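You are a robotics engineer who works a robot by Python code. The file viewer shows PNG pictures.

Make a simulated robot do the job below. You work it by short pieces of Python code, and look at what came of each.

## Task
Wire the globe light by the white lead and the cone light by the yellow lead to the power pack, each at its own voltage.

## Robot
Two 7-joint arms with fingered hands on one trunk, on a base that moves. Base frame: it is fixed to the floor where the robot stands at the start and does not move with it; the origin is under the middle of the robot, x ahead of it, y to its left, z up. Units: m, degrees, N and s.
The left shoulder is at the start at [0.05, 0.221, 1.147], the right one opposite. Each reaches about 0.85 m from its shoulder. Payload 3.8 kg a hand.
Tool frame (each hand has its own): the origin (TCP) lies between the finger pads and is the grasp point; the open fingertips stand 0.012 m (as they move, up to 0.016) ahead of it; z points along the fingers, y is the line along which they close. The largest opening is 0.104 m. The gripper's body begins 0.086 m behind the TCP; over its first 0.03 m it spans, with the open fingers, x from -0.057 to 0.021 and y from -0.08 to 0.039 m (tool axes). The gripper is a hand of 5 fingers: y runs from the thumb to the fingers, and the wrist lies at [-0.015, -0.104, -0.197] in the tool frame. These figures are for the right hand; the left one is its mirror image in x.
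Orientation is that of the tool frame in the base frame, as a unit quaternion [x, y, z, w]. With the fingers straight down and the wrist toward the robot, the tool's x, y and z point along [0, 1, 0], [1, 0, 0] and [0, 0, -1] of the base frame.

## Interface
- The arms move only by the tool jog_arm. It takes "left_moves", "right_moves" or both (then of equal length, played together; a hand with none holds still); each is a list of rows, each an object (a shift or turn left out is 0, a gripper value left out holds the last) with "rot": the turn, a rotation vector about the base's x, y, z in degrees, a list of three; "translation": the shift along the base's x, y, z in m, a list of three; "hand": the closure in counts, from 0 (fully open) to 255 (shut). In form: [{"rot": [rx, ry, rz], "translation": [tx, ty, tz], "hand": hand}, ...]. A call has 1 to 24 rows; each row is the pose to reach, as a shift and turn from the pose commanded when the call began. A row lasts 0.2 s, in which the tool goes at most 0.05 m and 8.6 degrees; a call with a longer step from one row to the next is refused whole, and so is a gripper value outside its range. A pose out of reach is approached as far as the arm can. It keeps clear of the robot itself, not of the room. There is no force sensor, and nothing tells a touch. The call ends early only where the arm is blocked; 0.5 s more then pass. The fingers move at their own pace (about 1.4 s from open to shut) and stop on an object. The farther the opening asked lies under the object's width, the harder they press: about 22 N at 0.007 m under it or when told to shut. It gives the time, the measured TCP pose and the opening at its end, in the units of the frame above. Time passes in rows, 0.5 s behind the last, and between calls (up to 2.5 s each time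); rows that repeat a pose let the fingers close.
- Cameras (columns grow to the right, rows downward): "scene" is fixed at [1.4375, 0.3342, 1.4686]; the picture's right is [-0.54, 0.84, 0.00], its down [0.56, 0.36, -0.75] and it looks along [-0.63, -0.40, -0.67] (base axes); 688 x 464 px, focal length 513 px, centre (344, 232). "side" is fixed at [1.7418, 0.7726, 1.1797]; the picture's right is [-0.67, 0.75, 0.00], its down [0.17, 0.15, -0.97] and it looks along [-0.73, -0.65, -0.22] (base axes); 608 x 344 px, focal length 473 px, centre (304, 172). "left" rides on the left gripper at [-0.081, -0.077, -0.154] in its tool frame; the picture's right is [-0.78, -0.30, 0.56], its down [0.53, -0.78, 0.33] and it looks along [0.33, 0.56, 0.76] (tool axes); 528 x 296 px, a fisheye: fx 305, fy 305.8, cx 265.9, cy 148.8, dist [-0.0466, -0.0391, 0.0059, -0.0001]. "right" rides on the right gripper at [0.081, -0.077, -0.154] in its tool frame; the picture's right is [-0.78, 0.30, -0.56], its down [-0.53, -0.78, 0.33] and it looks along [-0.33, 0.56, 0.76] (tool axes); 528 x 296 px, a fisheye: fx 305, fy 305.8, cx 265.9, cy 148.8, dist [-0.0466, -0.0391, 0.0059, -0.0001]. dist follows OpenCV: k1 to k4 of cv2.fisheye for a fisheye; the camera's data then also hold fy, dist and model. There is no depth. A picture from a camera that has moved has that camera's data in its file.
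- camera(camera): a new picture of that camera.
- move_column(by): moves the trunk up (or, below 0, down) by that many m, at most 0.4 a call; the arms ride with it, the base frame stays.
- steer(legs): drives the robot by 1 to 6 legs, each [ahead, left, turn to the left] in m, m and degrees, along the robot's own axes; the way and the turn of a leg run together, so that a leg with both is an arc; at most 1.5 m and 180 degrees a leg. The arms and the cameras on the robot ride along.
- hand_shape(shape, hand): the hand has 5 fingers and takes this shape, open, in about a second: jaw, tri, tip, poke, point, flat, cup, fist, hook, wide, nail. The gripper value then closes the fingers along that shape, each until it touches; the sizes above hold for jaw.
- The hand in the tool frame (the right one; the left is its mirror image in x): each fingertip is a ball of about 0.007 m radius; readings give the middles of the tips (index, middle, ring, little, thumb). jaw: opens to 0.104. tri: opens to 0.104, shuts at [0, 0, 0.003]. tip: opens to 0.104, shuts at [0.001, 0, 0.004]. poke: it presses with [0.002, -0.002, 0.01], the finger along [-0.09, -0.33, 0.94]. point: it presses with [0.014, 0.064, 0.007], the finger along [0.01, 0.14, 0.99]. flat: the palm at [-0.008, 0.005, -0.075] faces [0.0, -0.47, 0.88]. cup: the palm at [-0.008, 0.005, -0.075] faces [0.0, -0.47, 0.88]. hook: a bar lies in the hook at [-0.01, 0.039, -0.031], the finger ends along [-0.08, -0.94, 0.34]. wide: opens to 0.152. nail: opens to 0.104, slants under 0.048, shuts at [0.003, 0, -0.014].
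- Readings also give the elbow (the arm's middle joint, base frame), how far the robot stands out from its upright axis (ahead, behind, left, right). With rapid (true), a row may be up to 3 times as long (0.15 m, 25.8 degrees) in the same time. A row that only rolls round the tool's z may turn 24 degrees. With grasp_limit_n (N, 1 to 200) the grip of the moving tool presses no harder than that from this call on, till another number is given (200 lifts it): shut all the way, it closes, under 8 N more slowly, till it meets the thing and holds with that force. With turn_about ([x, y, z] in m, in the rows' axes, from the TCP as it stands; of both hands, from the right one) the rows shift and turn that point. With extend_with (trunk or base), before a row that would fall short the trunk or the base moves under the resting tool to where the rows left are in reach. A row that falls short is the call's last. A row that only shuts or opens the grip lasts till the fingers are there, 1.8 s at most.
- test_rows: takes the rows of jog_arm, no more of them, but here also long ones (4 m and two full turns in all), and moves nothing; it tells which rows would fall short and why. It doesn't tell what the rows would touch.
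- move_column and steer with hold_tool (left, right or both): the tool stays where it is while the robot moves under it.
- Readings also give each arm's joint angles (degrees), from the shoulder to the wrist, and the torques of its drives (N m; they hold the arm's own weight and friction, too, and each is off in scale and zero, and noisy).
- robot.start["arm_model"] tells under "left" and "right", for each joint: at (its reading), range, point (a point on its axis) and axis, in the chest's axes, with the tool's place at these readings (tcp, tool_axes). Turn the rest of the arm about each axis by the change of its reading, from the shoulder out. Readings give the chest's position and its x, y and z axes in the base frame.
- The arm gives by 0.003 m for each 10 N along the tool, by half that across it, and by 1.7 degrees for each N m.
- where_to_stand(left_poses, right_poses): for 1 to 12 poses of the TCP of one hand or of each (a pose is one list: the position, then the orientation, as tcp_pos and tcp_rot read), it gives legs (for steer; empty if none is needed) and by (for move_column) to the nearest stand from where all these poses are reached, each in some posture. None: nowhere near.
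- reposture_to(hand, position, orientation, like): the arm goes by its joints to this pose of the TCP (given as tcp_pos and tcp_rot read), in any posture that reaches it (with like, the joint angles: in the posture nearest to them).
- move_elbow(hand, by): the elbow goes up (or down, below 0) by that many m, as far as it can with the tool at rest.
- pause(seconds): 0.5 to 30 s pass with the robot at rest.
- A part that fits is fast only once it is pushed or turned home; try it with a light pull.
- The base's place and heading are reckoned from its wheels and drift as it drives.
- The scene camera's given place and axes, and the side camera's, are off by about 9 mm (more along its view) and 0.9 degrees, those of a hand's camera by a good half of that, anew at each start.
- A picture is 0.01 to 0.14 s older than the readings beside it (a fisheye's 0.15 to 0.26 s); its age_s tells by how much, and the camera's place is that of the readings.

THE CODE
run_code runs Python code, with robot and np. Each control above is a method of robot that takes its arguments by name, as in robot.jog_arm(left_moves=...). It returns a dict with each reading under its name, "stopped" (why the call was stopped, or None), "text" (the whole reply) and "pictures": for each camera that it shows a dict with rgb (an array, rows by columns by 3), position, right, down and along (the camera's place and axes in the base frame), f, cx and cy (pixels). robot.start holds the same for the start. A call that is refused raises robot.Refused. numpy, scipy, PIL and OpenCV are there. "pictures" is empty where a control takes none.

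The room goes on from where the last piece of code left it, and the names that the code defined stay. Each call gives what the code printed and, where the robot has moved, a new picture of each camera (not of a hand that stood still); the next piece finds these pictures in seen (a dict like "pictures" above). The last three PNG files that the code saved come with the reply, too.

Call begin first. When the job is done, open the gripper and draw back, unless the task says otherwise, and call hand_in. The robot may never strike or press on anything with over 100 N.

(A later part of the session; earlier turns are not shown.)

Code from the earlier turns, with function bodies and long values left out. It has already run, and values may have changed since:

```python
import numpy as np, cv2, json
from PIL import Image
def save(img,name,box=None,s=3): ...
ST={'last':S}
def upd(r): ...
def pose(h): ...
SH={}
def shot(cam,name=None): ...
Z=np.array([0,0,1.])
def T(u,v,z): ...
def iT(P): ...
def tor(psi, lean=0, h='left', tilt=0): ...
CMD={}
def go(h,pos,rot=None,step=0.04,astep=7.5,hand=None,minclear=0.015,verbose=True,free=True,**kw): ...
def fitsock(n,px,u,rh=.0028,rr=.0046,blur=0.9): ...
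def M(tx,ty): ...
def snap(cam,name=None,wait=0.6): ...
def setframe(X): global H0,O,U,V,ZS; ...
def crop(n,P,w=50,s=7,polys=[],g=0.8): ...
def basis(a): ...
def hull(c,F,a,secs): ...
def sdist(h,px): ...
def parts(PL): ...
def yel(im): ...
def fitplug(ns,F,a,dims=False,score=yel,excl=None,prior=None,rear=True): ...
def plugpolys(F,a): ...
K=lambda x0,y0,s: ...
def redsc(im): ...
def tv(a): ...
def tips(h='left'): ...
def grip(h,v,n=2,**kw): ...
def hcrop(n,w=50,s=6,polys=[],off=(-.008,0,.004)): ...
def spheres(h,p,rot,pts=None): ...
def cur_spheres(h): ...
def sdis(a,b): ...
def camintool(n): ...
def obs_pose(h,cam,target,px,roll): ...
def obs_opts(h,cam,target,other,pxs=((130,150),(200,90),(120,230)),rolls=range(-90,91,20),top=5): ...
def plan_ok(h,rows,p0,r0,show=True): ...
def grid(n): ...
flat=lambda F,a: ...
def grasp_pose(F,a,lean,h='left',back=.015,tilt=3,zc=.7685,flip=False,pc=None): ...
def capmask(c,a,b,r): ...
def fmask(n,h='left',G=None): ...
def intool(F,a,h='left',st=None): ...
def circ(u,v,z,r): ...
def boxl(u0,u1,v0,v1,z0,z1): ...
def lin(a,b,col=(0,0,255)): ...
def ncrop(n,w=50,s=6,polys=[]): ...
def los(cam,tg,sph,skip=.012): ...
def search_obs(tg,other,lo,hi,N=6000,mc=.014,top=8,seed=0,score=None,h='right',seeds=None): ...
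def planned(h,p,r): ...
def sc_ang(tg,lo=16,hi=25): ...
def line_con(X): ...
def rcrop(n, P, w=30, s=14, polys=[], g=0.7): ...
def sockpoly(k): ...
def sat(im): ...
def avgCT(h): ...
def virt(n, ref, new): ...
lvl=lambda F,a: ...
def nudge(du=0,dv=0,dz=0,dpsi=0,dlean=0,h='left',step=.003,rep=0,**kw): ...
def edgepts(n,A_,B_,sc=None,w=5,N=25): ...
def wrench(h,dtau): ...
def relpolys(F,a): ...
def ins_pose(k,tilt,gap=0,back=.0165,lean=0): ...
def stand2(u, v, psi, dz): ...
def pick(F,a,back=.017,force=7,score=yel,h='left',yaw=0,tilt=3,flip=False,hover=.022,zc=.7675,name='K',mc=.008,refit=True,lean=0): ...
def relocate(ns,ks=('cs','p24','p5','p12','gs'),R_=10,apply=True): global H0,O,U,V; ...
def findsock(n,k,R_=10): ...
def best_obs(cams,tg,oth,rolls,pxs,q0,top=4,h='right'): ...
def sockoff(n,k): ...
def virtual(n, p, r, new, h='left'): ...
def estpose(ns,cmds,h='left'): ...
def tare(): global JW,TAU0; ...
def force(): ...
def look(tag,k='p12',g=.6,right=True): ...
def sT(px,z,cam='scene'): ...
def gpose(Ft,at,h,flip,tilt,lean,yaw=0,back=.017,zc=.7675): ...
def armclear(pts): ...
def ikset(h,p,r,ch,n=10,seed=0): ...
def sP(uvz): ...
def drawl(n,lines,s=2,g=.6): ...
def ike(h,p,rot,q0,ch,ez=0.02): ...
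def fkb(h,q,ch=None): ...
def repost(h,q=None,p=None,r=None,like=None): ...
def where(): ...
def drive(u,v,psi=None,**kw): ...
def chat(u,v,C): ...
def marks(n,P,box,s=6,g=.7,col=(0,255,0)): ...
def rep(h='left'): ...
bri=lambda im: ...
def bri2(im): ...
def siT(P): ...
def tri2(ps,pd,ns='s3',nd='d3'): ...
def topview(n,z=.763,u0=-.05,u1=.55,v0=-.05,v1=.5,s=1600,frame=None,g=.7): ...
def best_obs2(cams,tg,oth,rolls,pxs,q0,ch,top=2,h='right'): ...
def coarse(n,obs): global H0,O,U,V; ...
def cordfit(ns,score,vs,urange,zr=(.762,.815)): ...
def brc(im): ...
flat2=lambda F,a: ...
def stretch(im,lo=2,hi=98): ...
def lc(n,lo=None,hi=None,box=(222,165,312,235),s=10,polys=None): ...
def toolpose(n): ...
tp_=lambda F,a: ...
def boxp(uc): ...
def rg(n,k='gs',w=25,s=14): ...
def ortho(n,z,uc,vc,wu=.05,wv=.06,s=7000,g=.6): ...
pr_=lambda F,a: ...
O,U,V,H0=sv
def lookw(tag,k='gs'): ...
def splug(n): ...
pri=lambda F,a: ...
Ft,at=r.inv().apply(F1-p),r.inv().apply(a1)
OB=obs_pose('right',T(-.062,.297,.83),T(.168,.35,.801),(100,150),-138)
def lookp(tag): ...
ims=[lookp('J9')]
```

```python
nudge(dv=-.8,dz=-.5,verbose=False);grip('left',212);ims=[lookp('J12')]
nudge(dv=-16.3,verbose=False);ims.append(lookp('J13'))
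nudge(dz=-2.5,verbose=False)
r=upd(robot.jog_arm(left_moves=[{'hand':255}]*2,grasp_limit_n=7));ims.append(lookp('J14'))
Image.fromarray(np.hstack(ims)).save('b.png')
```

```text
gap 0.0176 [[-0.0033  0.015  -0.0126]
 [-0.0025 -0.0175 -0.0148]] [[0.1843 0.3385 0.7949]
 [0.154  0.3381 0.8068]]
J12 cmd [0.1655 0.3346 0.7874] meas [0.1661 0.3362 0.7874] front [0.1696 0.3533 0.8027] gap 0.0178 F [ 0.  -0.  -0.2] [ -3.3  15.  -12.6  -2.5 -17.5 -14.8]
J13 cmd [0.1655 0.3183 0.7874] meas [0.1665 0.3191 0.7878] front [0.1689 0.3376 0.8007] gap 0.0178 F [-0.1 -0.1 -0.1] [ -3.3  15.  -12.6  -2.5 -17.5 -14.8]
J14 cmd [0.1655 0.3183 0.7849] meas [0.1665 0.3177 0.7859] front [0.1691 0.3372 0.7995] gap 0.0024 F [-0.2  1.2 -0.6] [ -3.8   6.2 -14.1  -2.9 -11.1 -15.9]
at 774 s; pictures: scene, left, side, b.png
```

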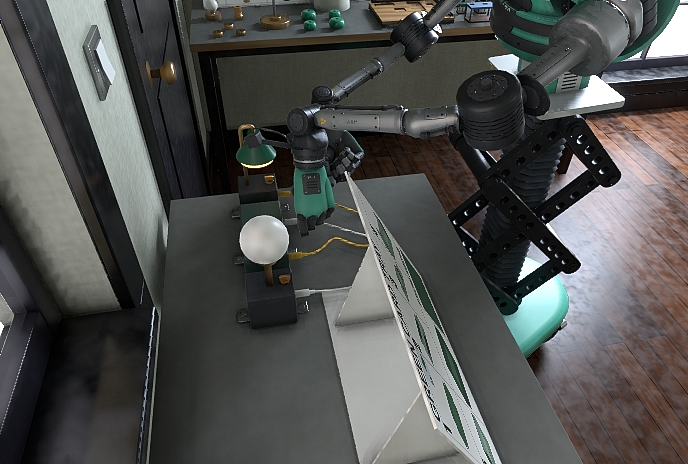

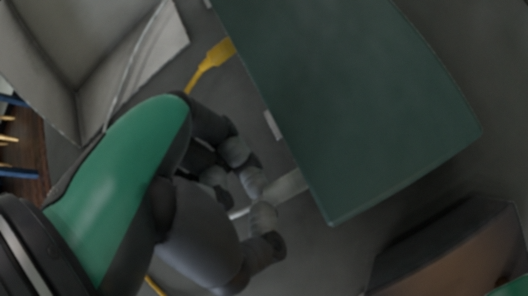

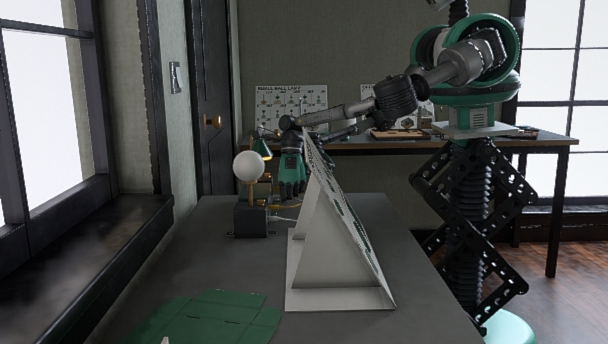

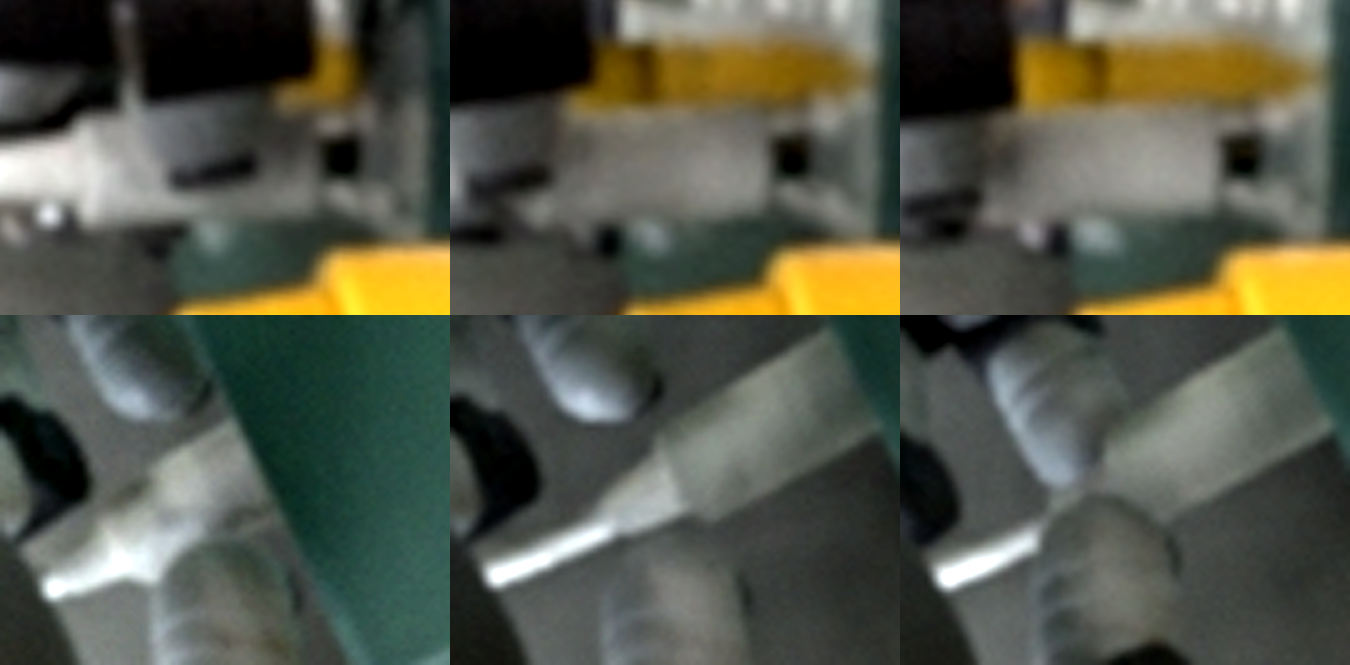

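```python
ims=[]
for i in range(4):
    nudge(dv=2.2 if i<2 else 1.7,du=-.5,dz=.5 if i<3 else .2,verbose=False);ims.append(lookp('J%d'%(15+i)))
    if force()[1]>13:break
Image.fromarray(np.hstack(ims)).save('b.png')
```

```text
J15 cmd [0.165  0.3205 0.7854] meas [0.1665 0.3187 0.7856] front [0.1687 0.3366 0.799 ] gap 0.0025 F [-0.3  5.2 -0.1] [ -3.8   6.2 -14.1  -1.9 -10.5 -16. ]
J16 cmd [0.1645 0.3227 0.7859] meas [0.1663 0.32   0.7856] front [0.1678 0.3401 0.8004] gap 0.0024 F [-0.8  7.5  0.2] [ -3.8   6.2 -14.1  -1.9 -10.5 -16. ]
J17 cmd [0.164  0.3244 0.7864] meas [0.1657 0.3206 0.7858] front [0.1678 0.3391 0.7994] gap 0.0024 F [-0.7  9.3  0.3] [ -3.8   6.2 -14.1  -1.9 -10.5 -16. ]
J18 cmd [0.1635 0.3261 0.7866] meas [0.166  0.3207 0.7846] front [0.1698 0.3399 0.7989] gap 0.0024 F [-1.  11.2 -0.2] [ -3.8   6.2 -14.1  -0.9 -11.5 -16. ]
at 779 s; pictures: scene, left, side, b.png
```

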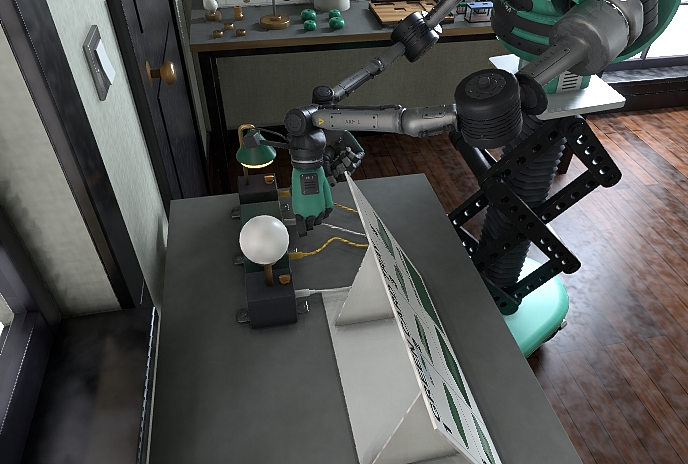

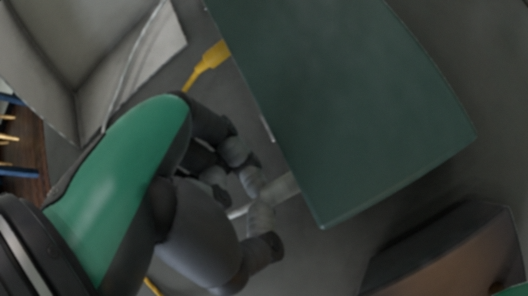

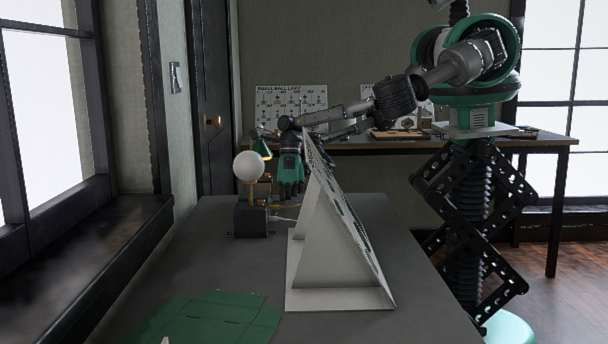

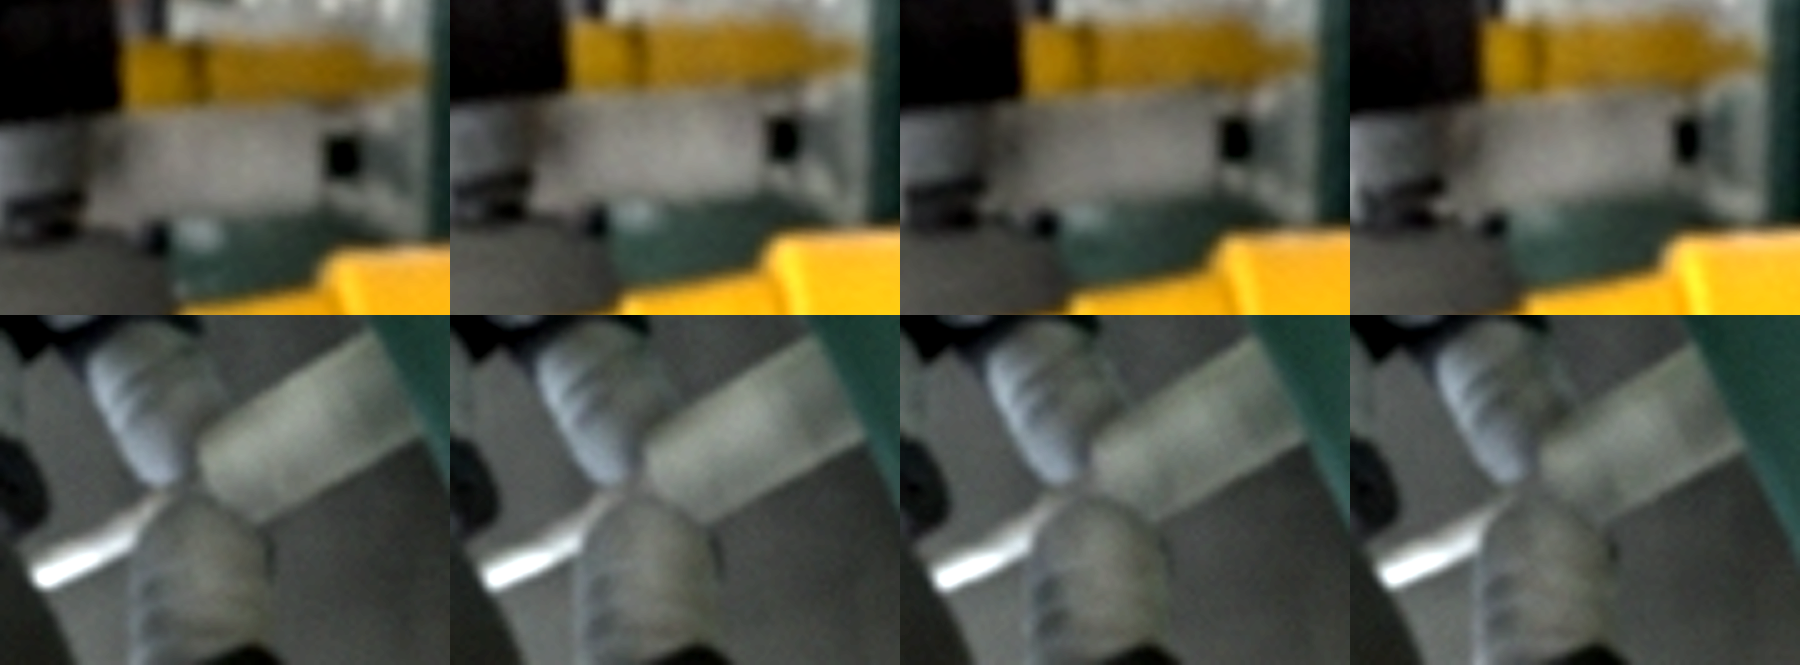

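```python
ims=[]
nudge(dz=1.5,verbose=False);ims.append(lookp('J19'))
nudge(dz=.8,dv=1.0,du=-.3,verbose=False);ims.append(lookp('J20'))
if force()[1]<12.5:nudge(dv=1.3,du=-.3,verbose=False);ims.append(lookp('J21'))
Image.fromarray(np.hstack(ims)).save('b.png')
```

```text
J19 cmd [0.1635 0.3261 0.7881] meas [0.1652 0.3225 0.7874] front [0.1676 0.342  0.8013] gap 0.0024 F [-0.7  7.3  0.2] [ -3.8   6.2 -14.1  -2.3 -11.1 -15.1]
J20 cmd [0.1632 0.3271 0.7889] meas [0.1655 0.3236 0.7876] front [0.166  0.3421 0.803 ] gap 0.0024 F [-1.   8.5 -0.1] [ -3.8   6.2 -14.1  -2.3 -11.1 -15.1]
J21 cmd [0.1629 0.3284 0.7889] meas [0.1654 0.3256 0.7876] front [0.1664 0.3439 0.801 ] gap 0.0024 F [-1.   9.2  0.3] [ -3.8   6.2 -14.1  -2.3 -11.1 -15.1]
at 782 s; pictures: scene, left, side, b.png
```

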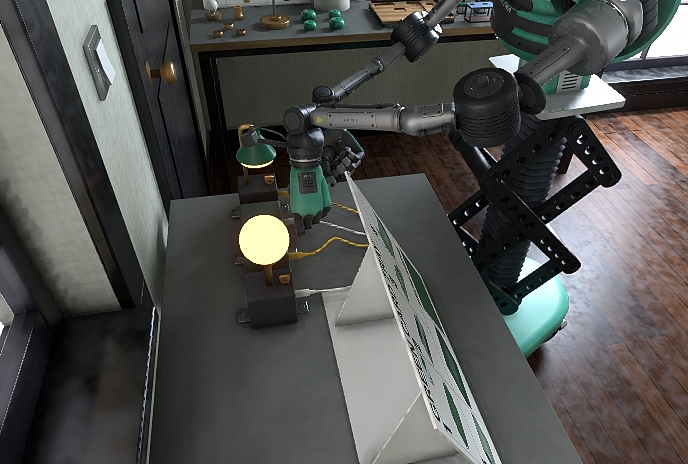

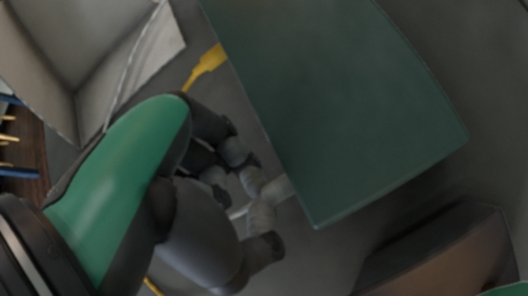

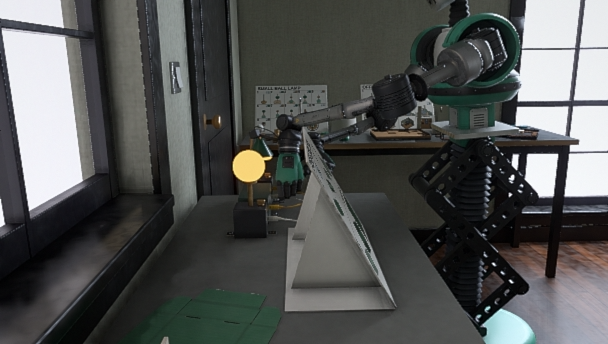

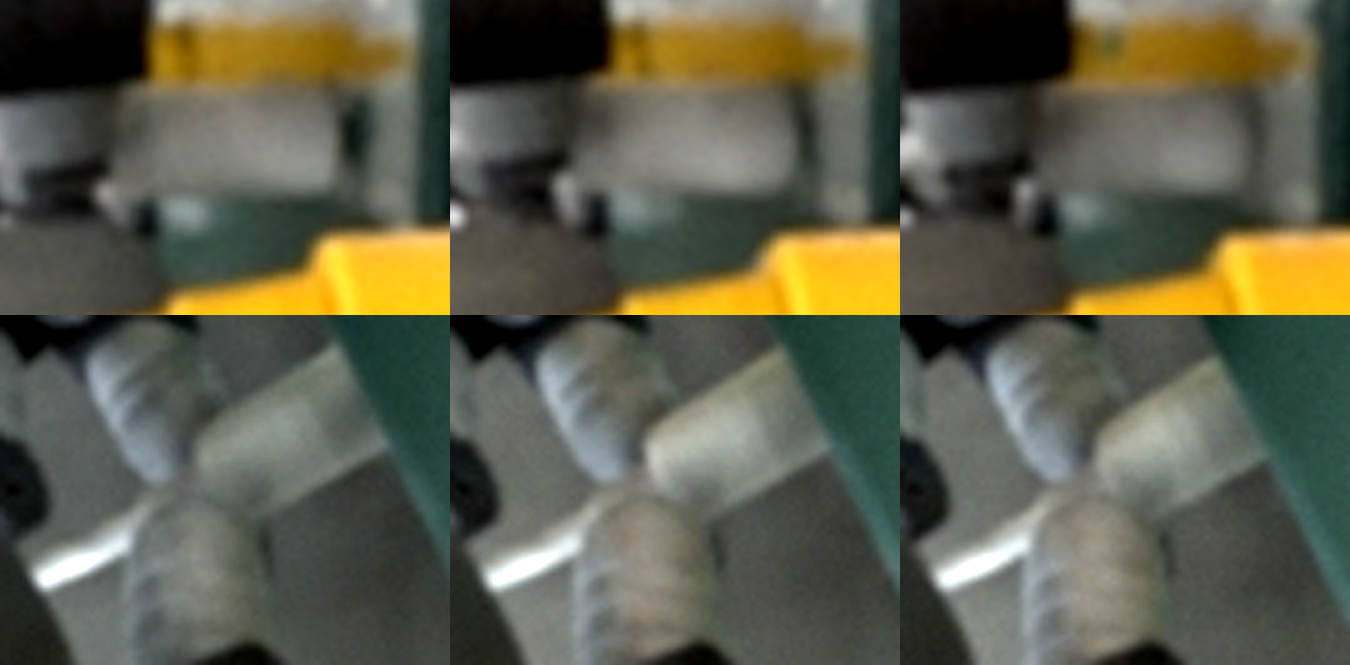

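```python
ims=[]
for i in range(3):
    nudge(dv=1.5,du=-.2,verbose=False);ims.append(lookp('J%d'%(22+i)))
    if force()[1]>12.5:break
f_=force()[1];nudge(dv=-min(8.5,f_/1.55),du=1.5,dz=-1,verbose=False);grip('left',208);ims.append(lookp('J26'))
Image.fromarray(np.hstack(ims)).save('b.png')
```

```text
J22 cmd [0.1627 0.3299 0.7889] meas [0.1651 0.3259 0.7876] front [0.1662 0.3441 0.801 ] gap 0.0024 F [-1.8 10.8  0.7] [ -3.9   6.8 -12.9  -2.3 -11.1 -15.1]
J23 cmd [0.1625 0.3314 0.7889] meas [0.1636 0.3254 0.7852] front [0.1666 0.3431 0.8004] gap 0.0027 F [-2.7 14.4  0.8] [ -3.9   6.8 -12.9  -0.7  -9.9 -16.1]
gap 0.0194 [[-0.0017  0.017  -0.0141]
 [-0.002  -0.0167 -0.0151]] [[0.1849 0.3236 0.7958]
 [0.1532 0.3244 0.8071]]
J26 cmd [0.164  0.3229 0.7879] meas [0.1645 0.323  0.7875] front [0.1668 0.3416 0.8022] gap 0.0194 F [-0.2 -0.7  1.1] [ -1.7  17.  -14.1  -2.  -16.7 -15.1]
at 787 s; pictures: scene, left, side, b.png
```

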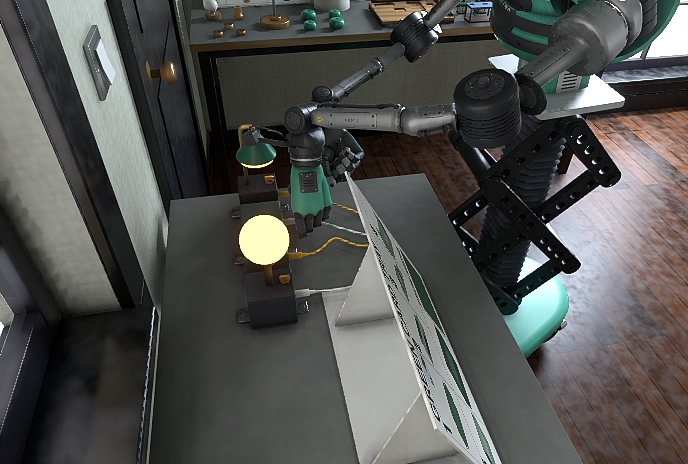

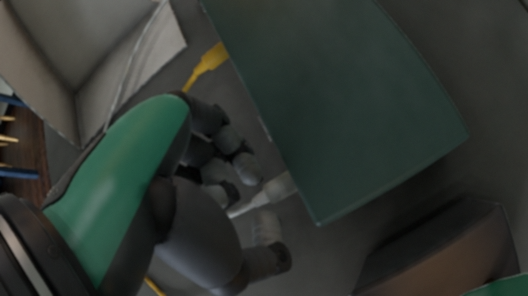

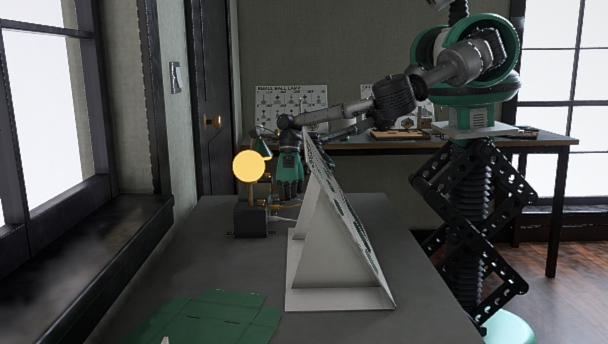

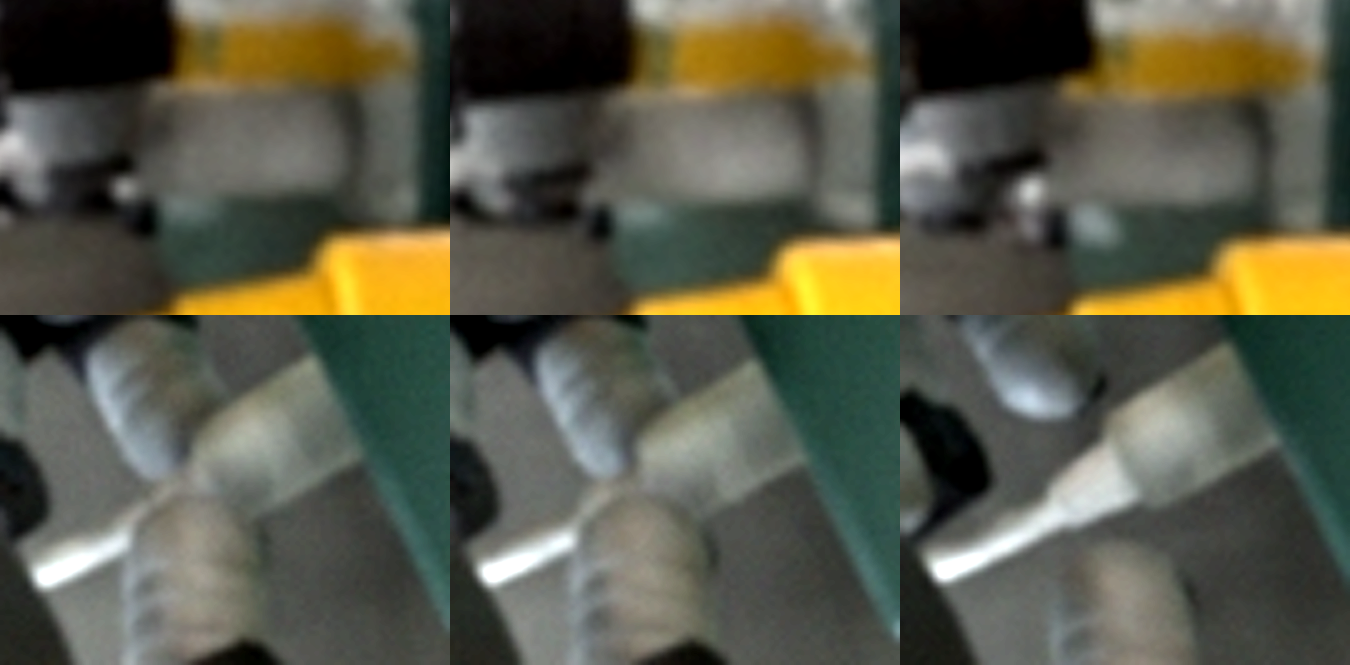

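```python
nudge(dv=12,du=1.2,dz=-.5,verbose=False)
r=upd(robot.jog_arm(left_moves=[{'hand':255}]*2,grasp_limit_n=5));snap('left','x');tare();ims=[lookp('J27')]
nudge(dv=-2,verbose=False);ims.append(lookp('J28'))
nudge(dv=2.5,verbose=False);grip('left',205);ims.append(lookp('J29'))
Image.fromarray(np.hstack(ims)).save('b.png')
```

```text
J27 cmd [0.1652 0.3349 0.7874] meas [0.1652 0.3338 0.7895] front [0.1673 0.3537 0.802 ] gap 0.008 F [-0.1 -0.6  1.4] [ -3.8  10.  -14.2  -2.4 -13.  -14.7]
J28 cmd [0.1652 0.3329 0.7874] meas [0.1657 0.3352 0.7877] front [0.1684 0.3526 0.8015] gap 0.0077 F [-1.  -3.5  0.9] [ -3.8  10.  -14.2  -3.2 -12.9 -14.3]
gap 0.0205 [[-0.0025  0.0168 -0.0138]
 [-0.0014 -0.0182 -0.0146]] [[0.1859 0.3368 0.7971]
 [0.1528 0.3362 0.8085]]
J29 cmd [0.1652 0.3354 0.7874] meas [0.1657 0.3353 0.789 ] front [0.1679 0.3543 0.803 ] gap 0.0205 F [-0.1 -0.6 -0.3] [ -2.5  16.8 -13.8  -1.4 -18.2 -14.6]
at 795 s; pictures: scene, left, side, b.png
```

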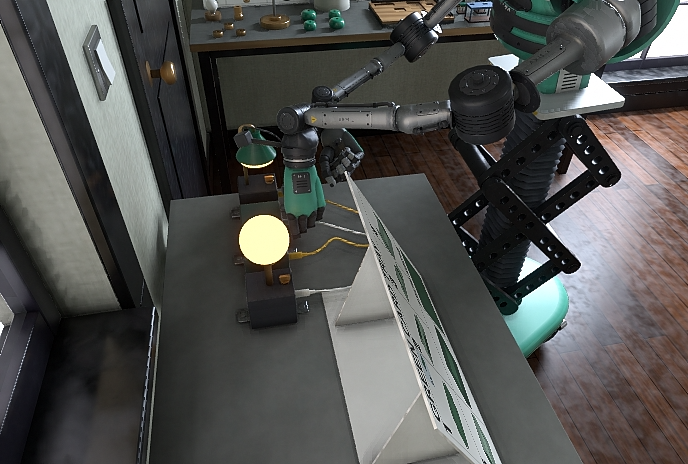

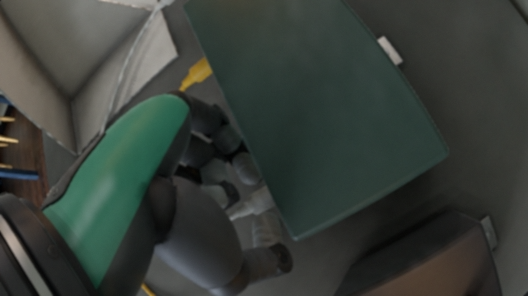

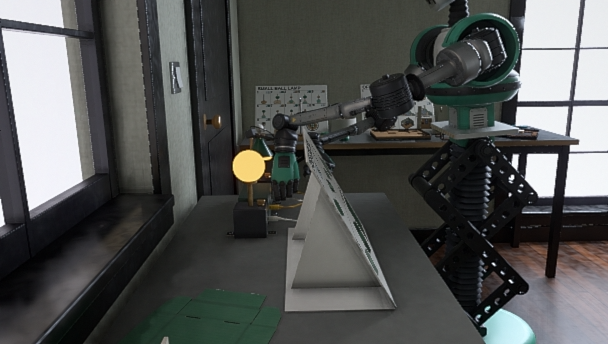

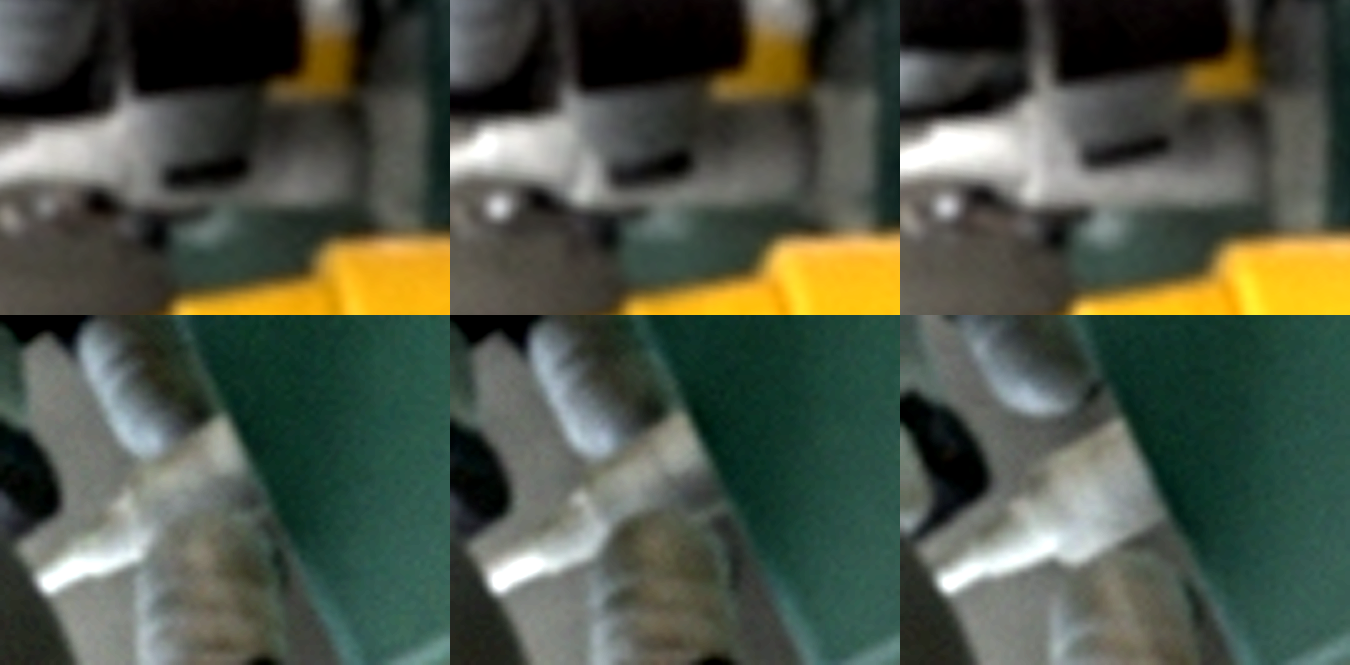

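```python
go('right',OB[0]-.12*U+.01*Z,OB[1],step=.025,minclear=.012)
go('right',OB[0]-.33*U+.04*Z-.03*V,OB[1],step=.04,minclear=.02)
p0,r0=CMD['left']
go('left',p0-.016*V+.008*Z,r0,step=.005,minclear=None)
go('left',p0-.04*V+.04*Z,r0,step=.01,minclear=.008)
go('left',T(.19,.20,.87),tor(65,0,'left',0),step=.02,minclear=.012);snap('left','Z0')
go('left',T(.17,.13,.95),tor(50,0,'left',10),step=.025,minclear=.02);snap('left','Z1');shot('scene','Zs');shot('side','Zd')
save(SH['Z0']['rgb'],'a.png',None,3);save(SH['Z1']['rgb'],'b.png',None,3)
# compare the fixed camera's picture with that of the start
s0=robot.start['pictures']['scene']['rgb'];Image.fromarray(np.hstack([cv2.resize(x[110:464,150:520],None,fx=2,fy=2,interpolation=cv2.INTER_CUBIC) for x in(s0,SH['Zs']['rgb'])])).save('c.png')
```

```text
right uvz [-0.0131  0.2415  0.8684] err [-1.2 -1.2 -1.3] deg 0.43 gap 0.0002 J [ 37.  28. -46.  73. -63.  66. -49.]
right uvz [-0.2235  0.214   0.8988] err [-1.7  1.3 -0.9] deg 0.11 gap 0.0002 J [ 30.  50. -35.  74. -50.  85. -58.]
left uvz [0.1659 0.3194 0.7971] err [0.7 0.  1.7] deg 0.15 gap 0.0205 J [ 71.  28. -83.  67.  56. -88. 134.]
left uvz [0.1644 0.2961 0.827 ] err [-0.9  0.7 -0.4] deg 0.15 gap 0.0205 J [ 73.  34. -83.  78.  58. -93. 139.]
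left uvz [0.1912 0.1991 0.87  ] err [ 1.2 -0.9  0. ] deg 0.39 gap 0.0205 J [  77.   47.  -93.  112.   45. -105.  131.]
left uvz [0.1684 0.13   0.9507] err [-1.6 -0.   0.7] deg 0.08 gap 0.0205 J [  94.   48. -104.  136.   47. -116.  135.]
at 805 s; pictures: scene, right, left, side, a.png, b.png, c.png
```

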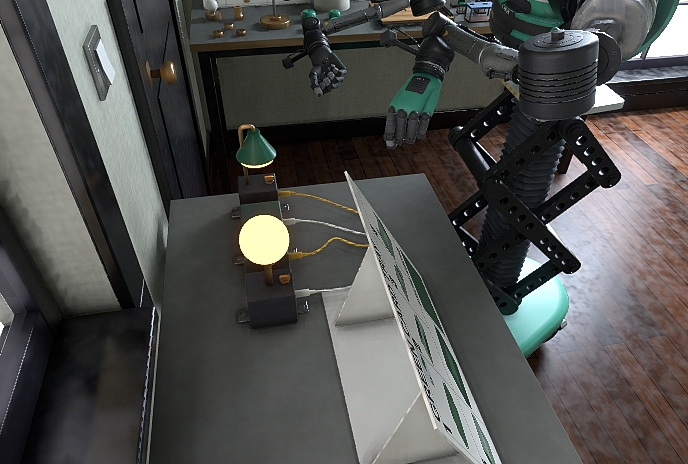

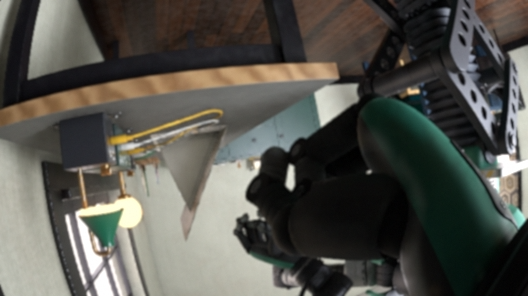

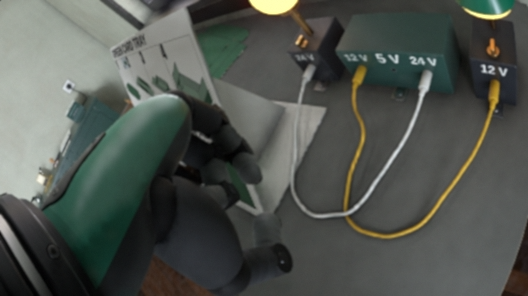

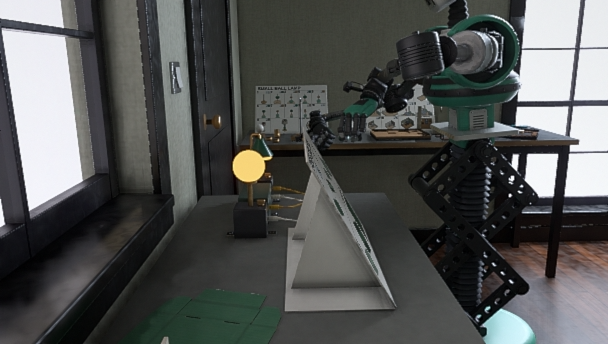

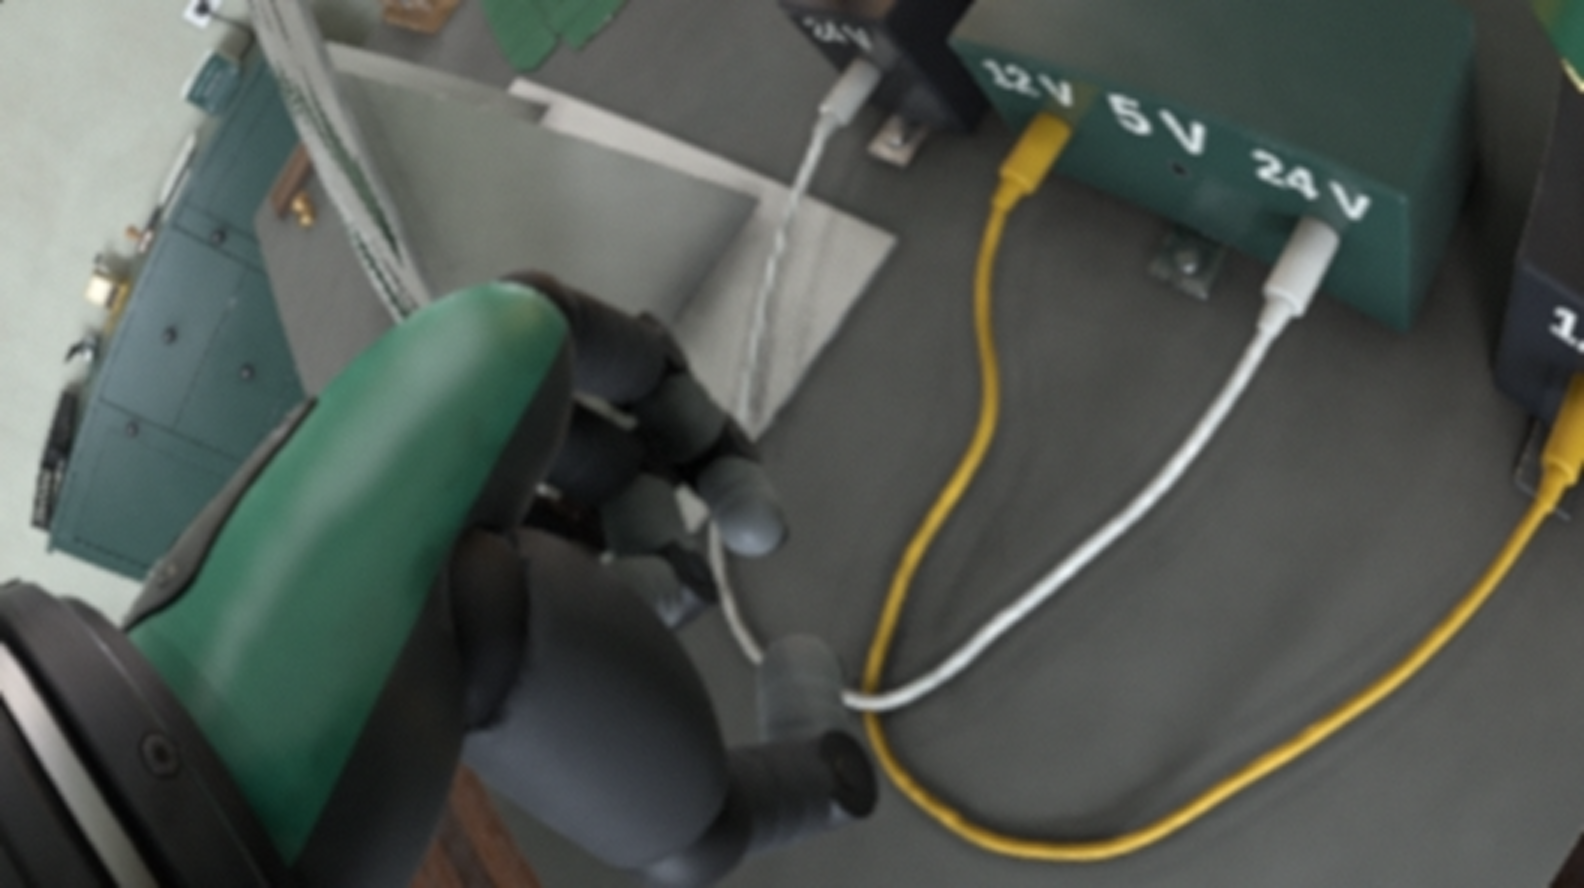

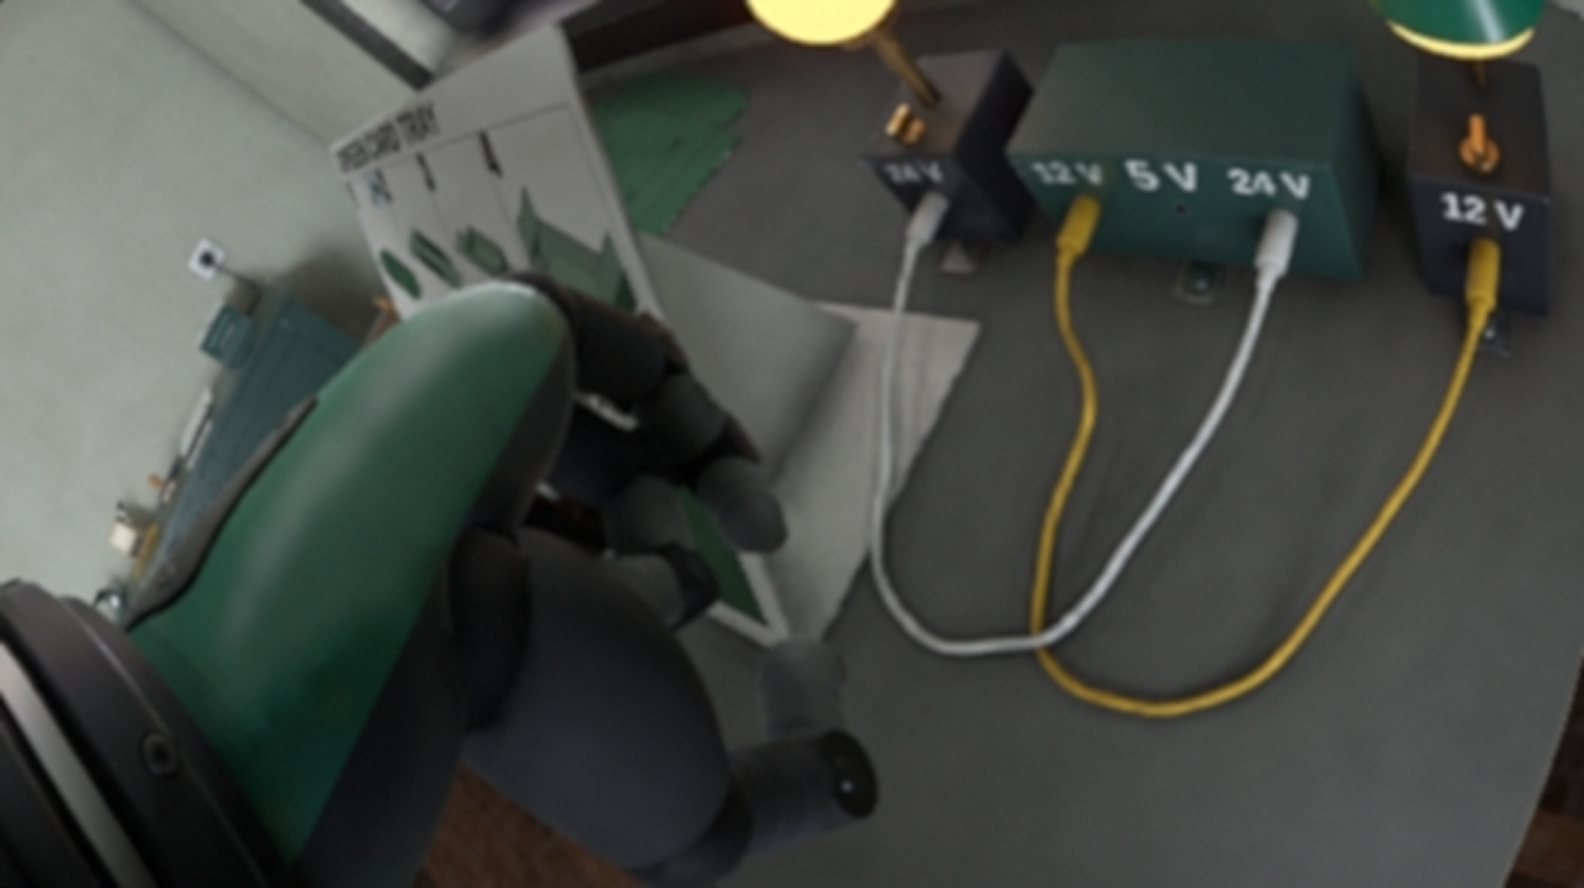

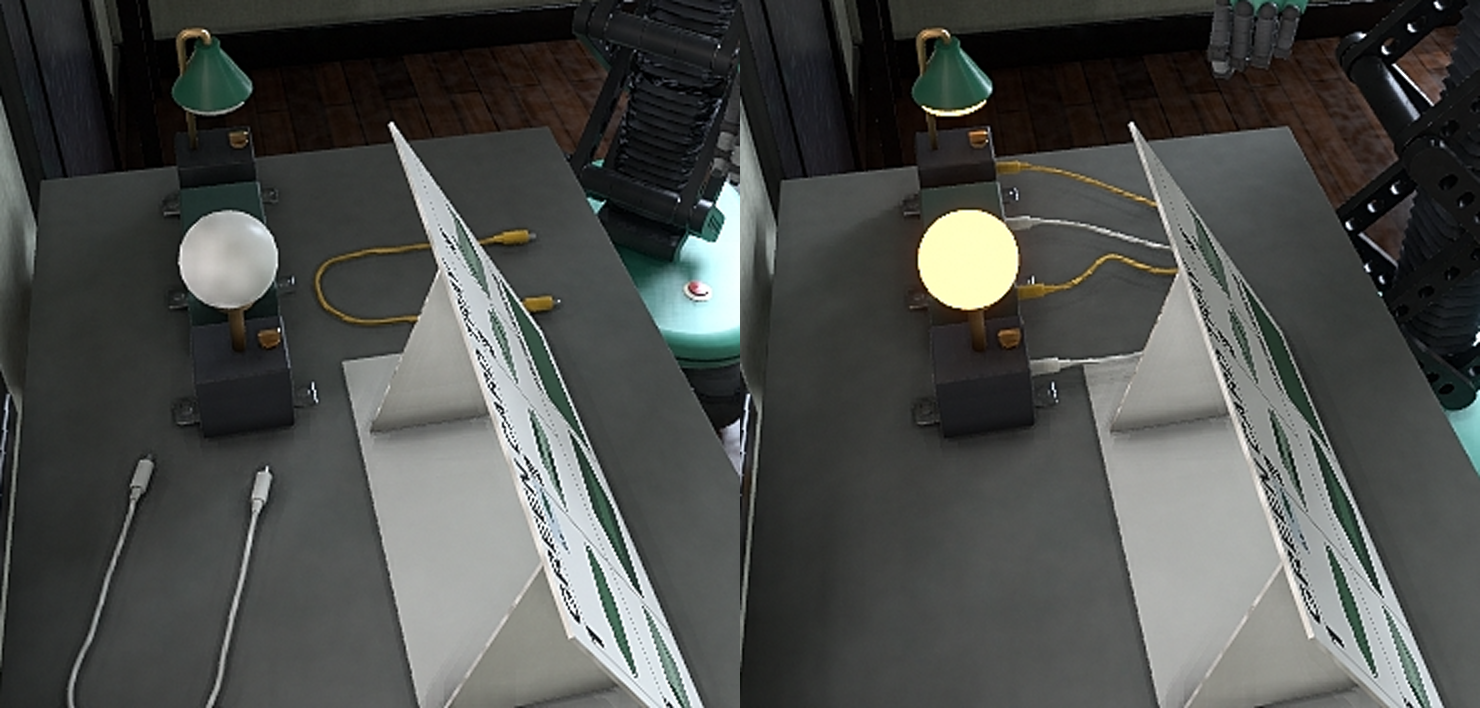

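```python
u_,v_,ps_=where()
drive(u_,v_-.22)
upd(robot.hand_shape(shape='jaw',hand='left'));upd(robot.hand_shape(shape='jaw',hand='right'))
r=upd(robot.jog_arm(left_moves=[{'hand':0}]*2,right_moves=[{'hand':0}]*2))
r=upd(robot.pause(seconds=8));print(r['left_finger_gap'],r['right_finger_gap'],iT(pose('left')[0]),iT(pose('right')[0]))
shot('scene','Zs');shot('side','Zd')
Image.fromarray(np.hstack([cv2.resize(SH['Zs']['rgb'][110:340,210:380],None,fx=4,fy=4,interpolation=cv2.INTER_CUBIC),cv2.resize(SH['Zd']['rgb'][125:240,215:320],None,fx=8,fy=8,interpolation=cv2.INTER_CUBIC)])).save('a.png')
```

```text
[[-0.21998025453286846, -0.0029474761499157925, 0]] (np.float64(-0.022249428896288274), np.float64(-0.47361018748086586), np.float64(-1.067649982598681)) None []
0.0985 0.0961 [ 0.169  -0.0884  0.9492] [-0.225  -0.0041  0.9004]
at 819 s; pictures: scene, right, left, side, a.png
```

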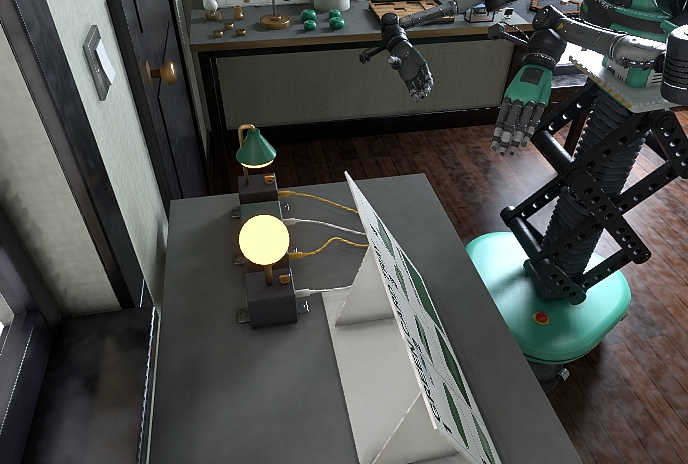

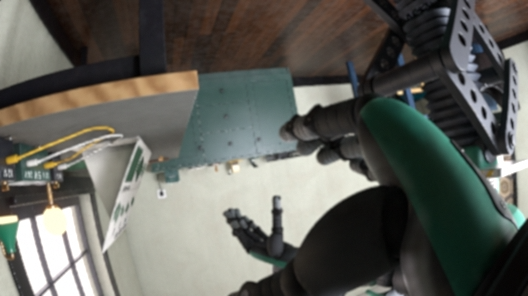

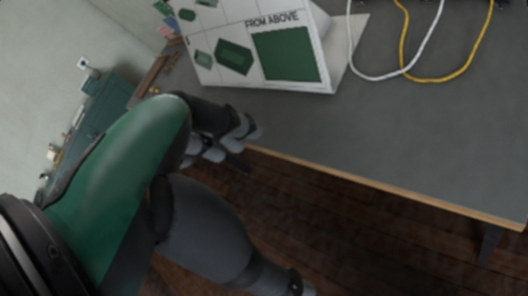

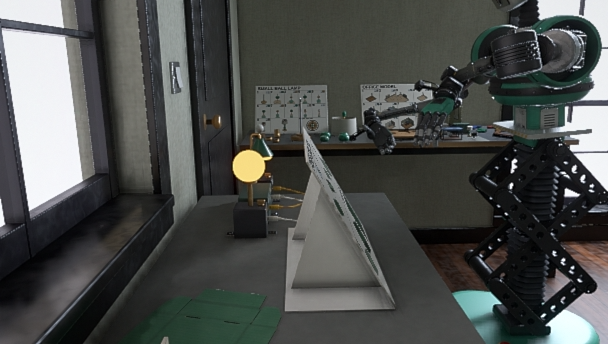

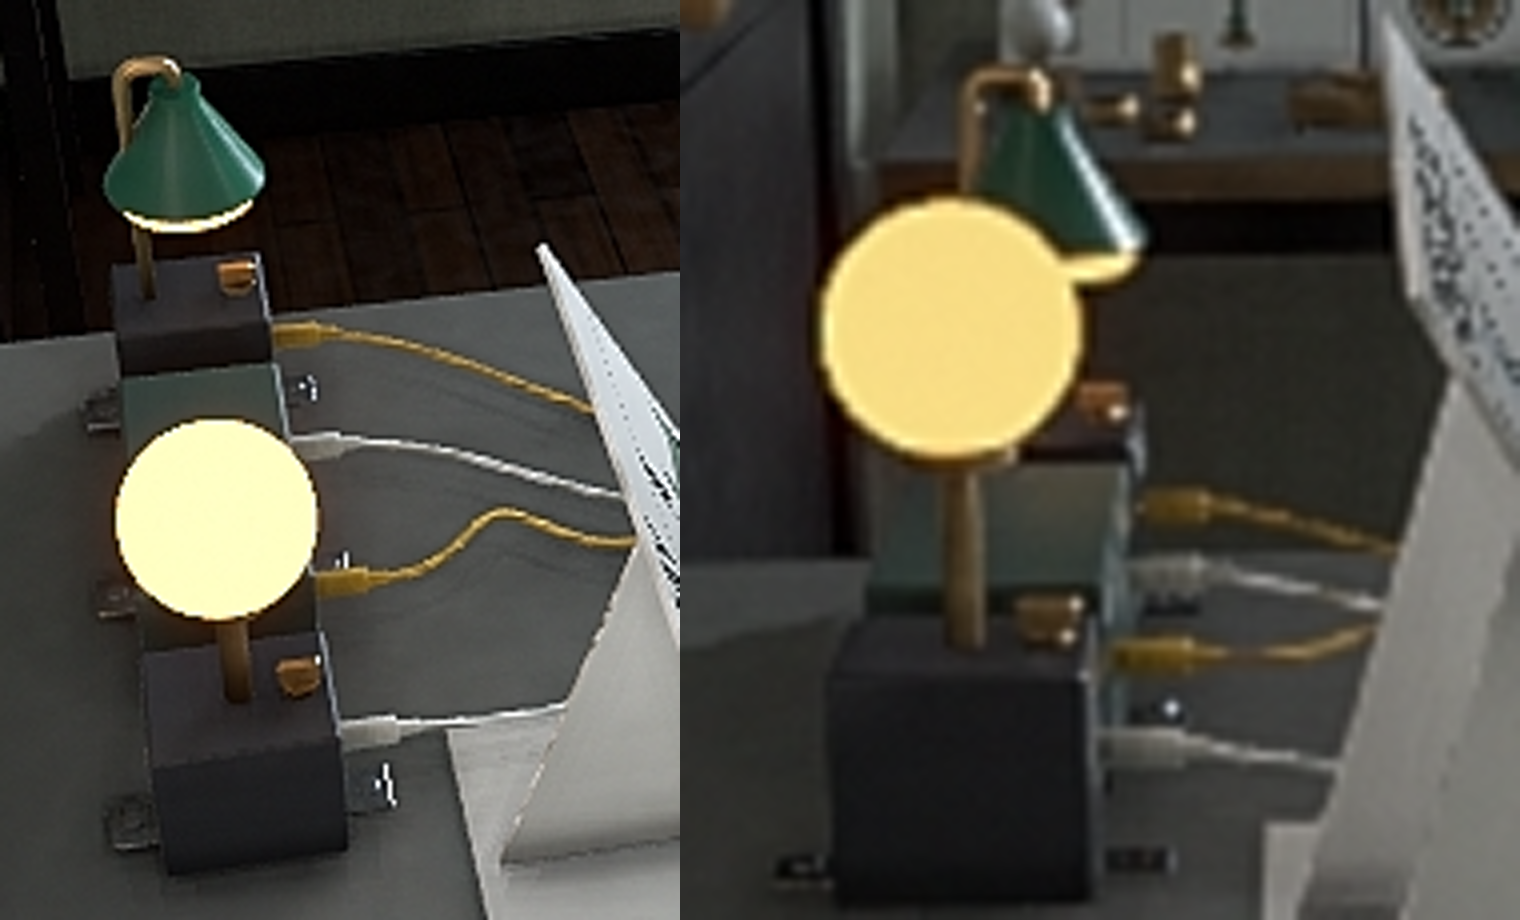

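Request:
hand_in()

```text
Handed in.
```

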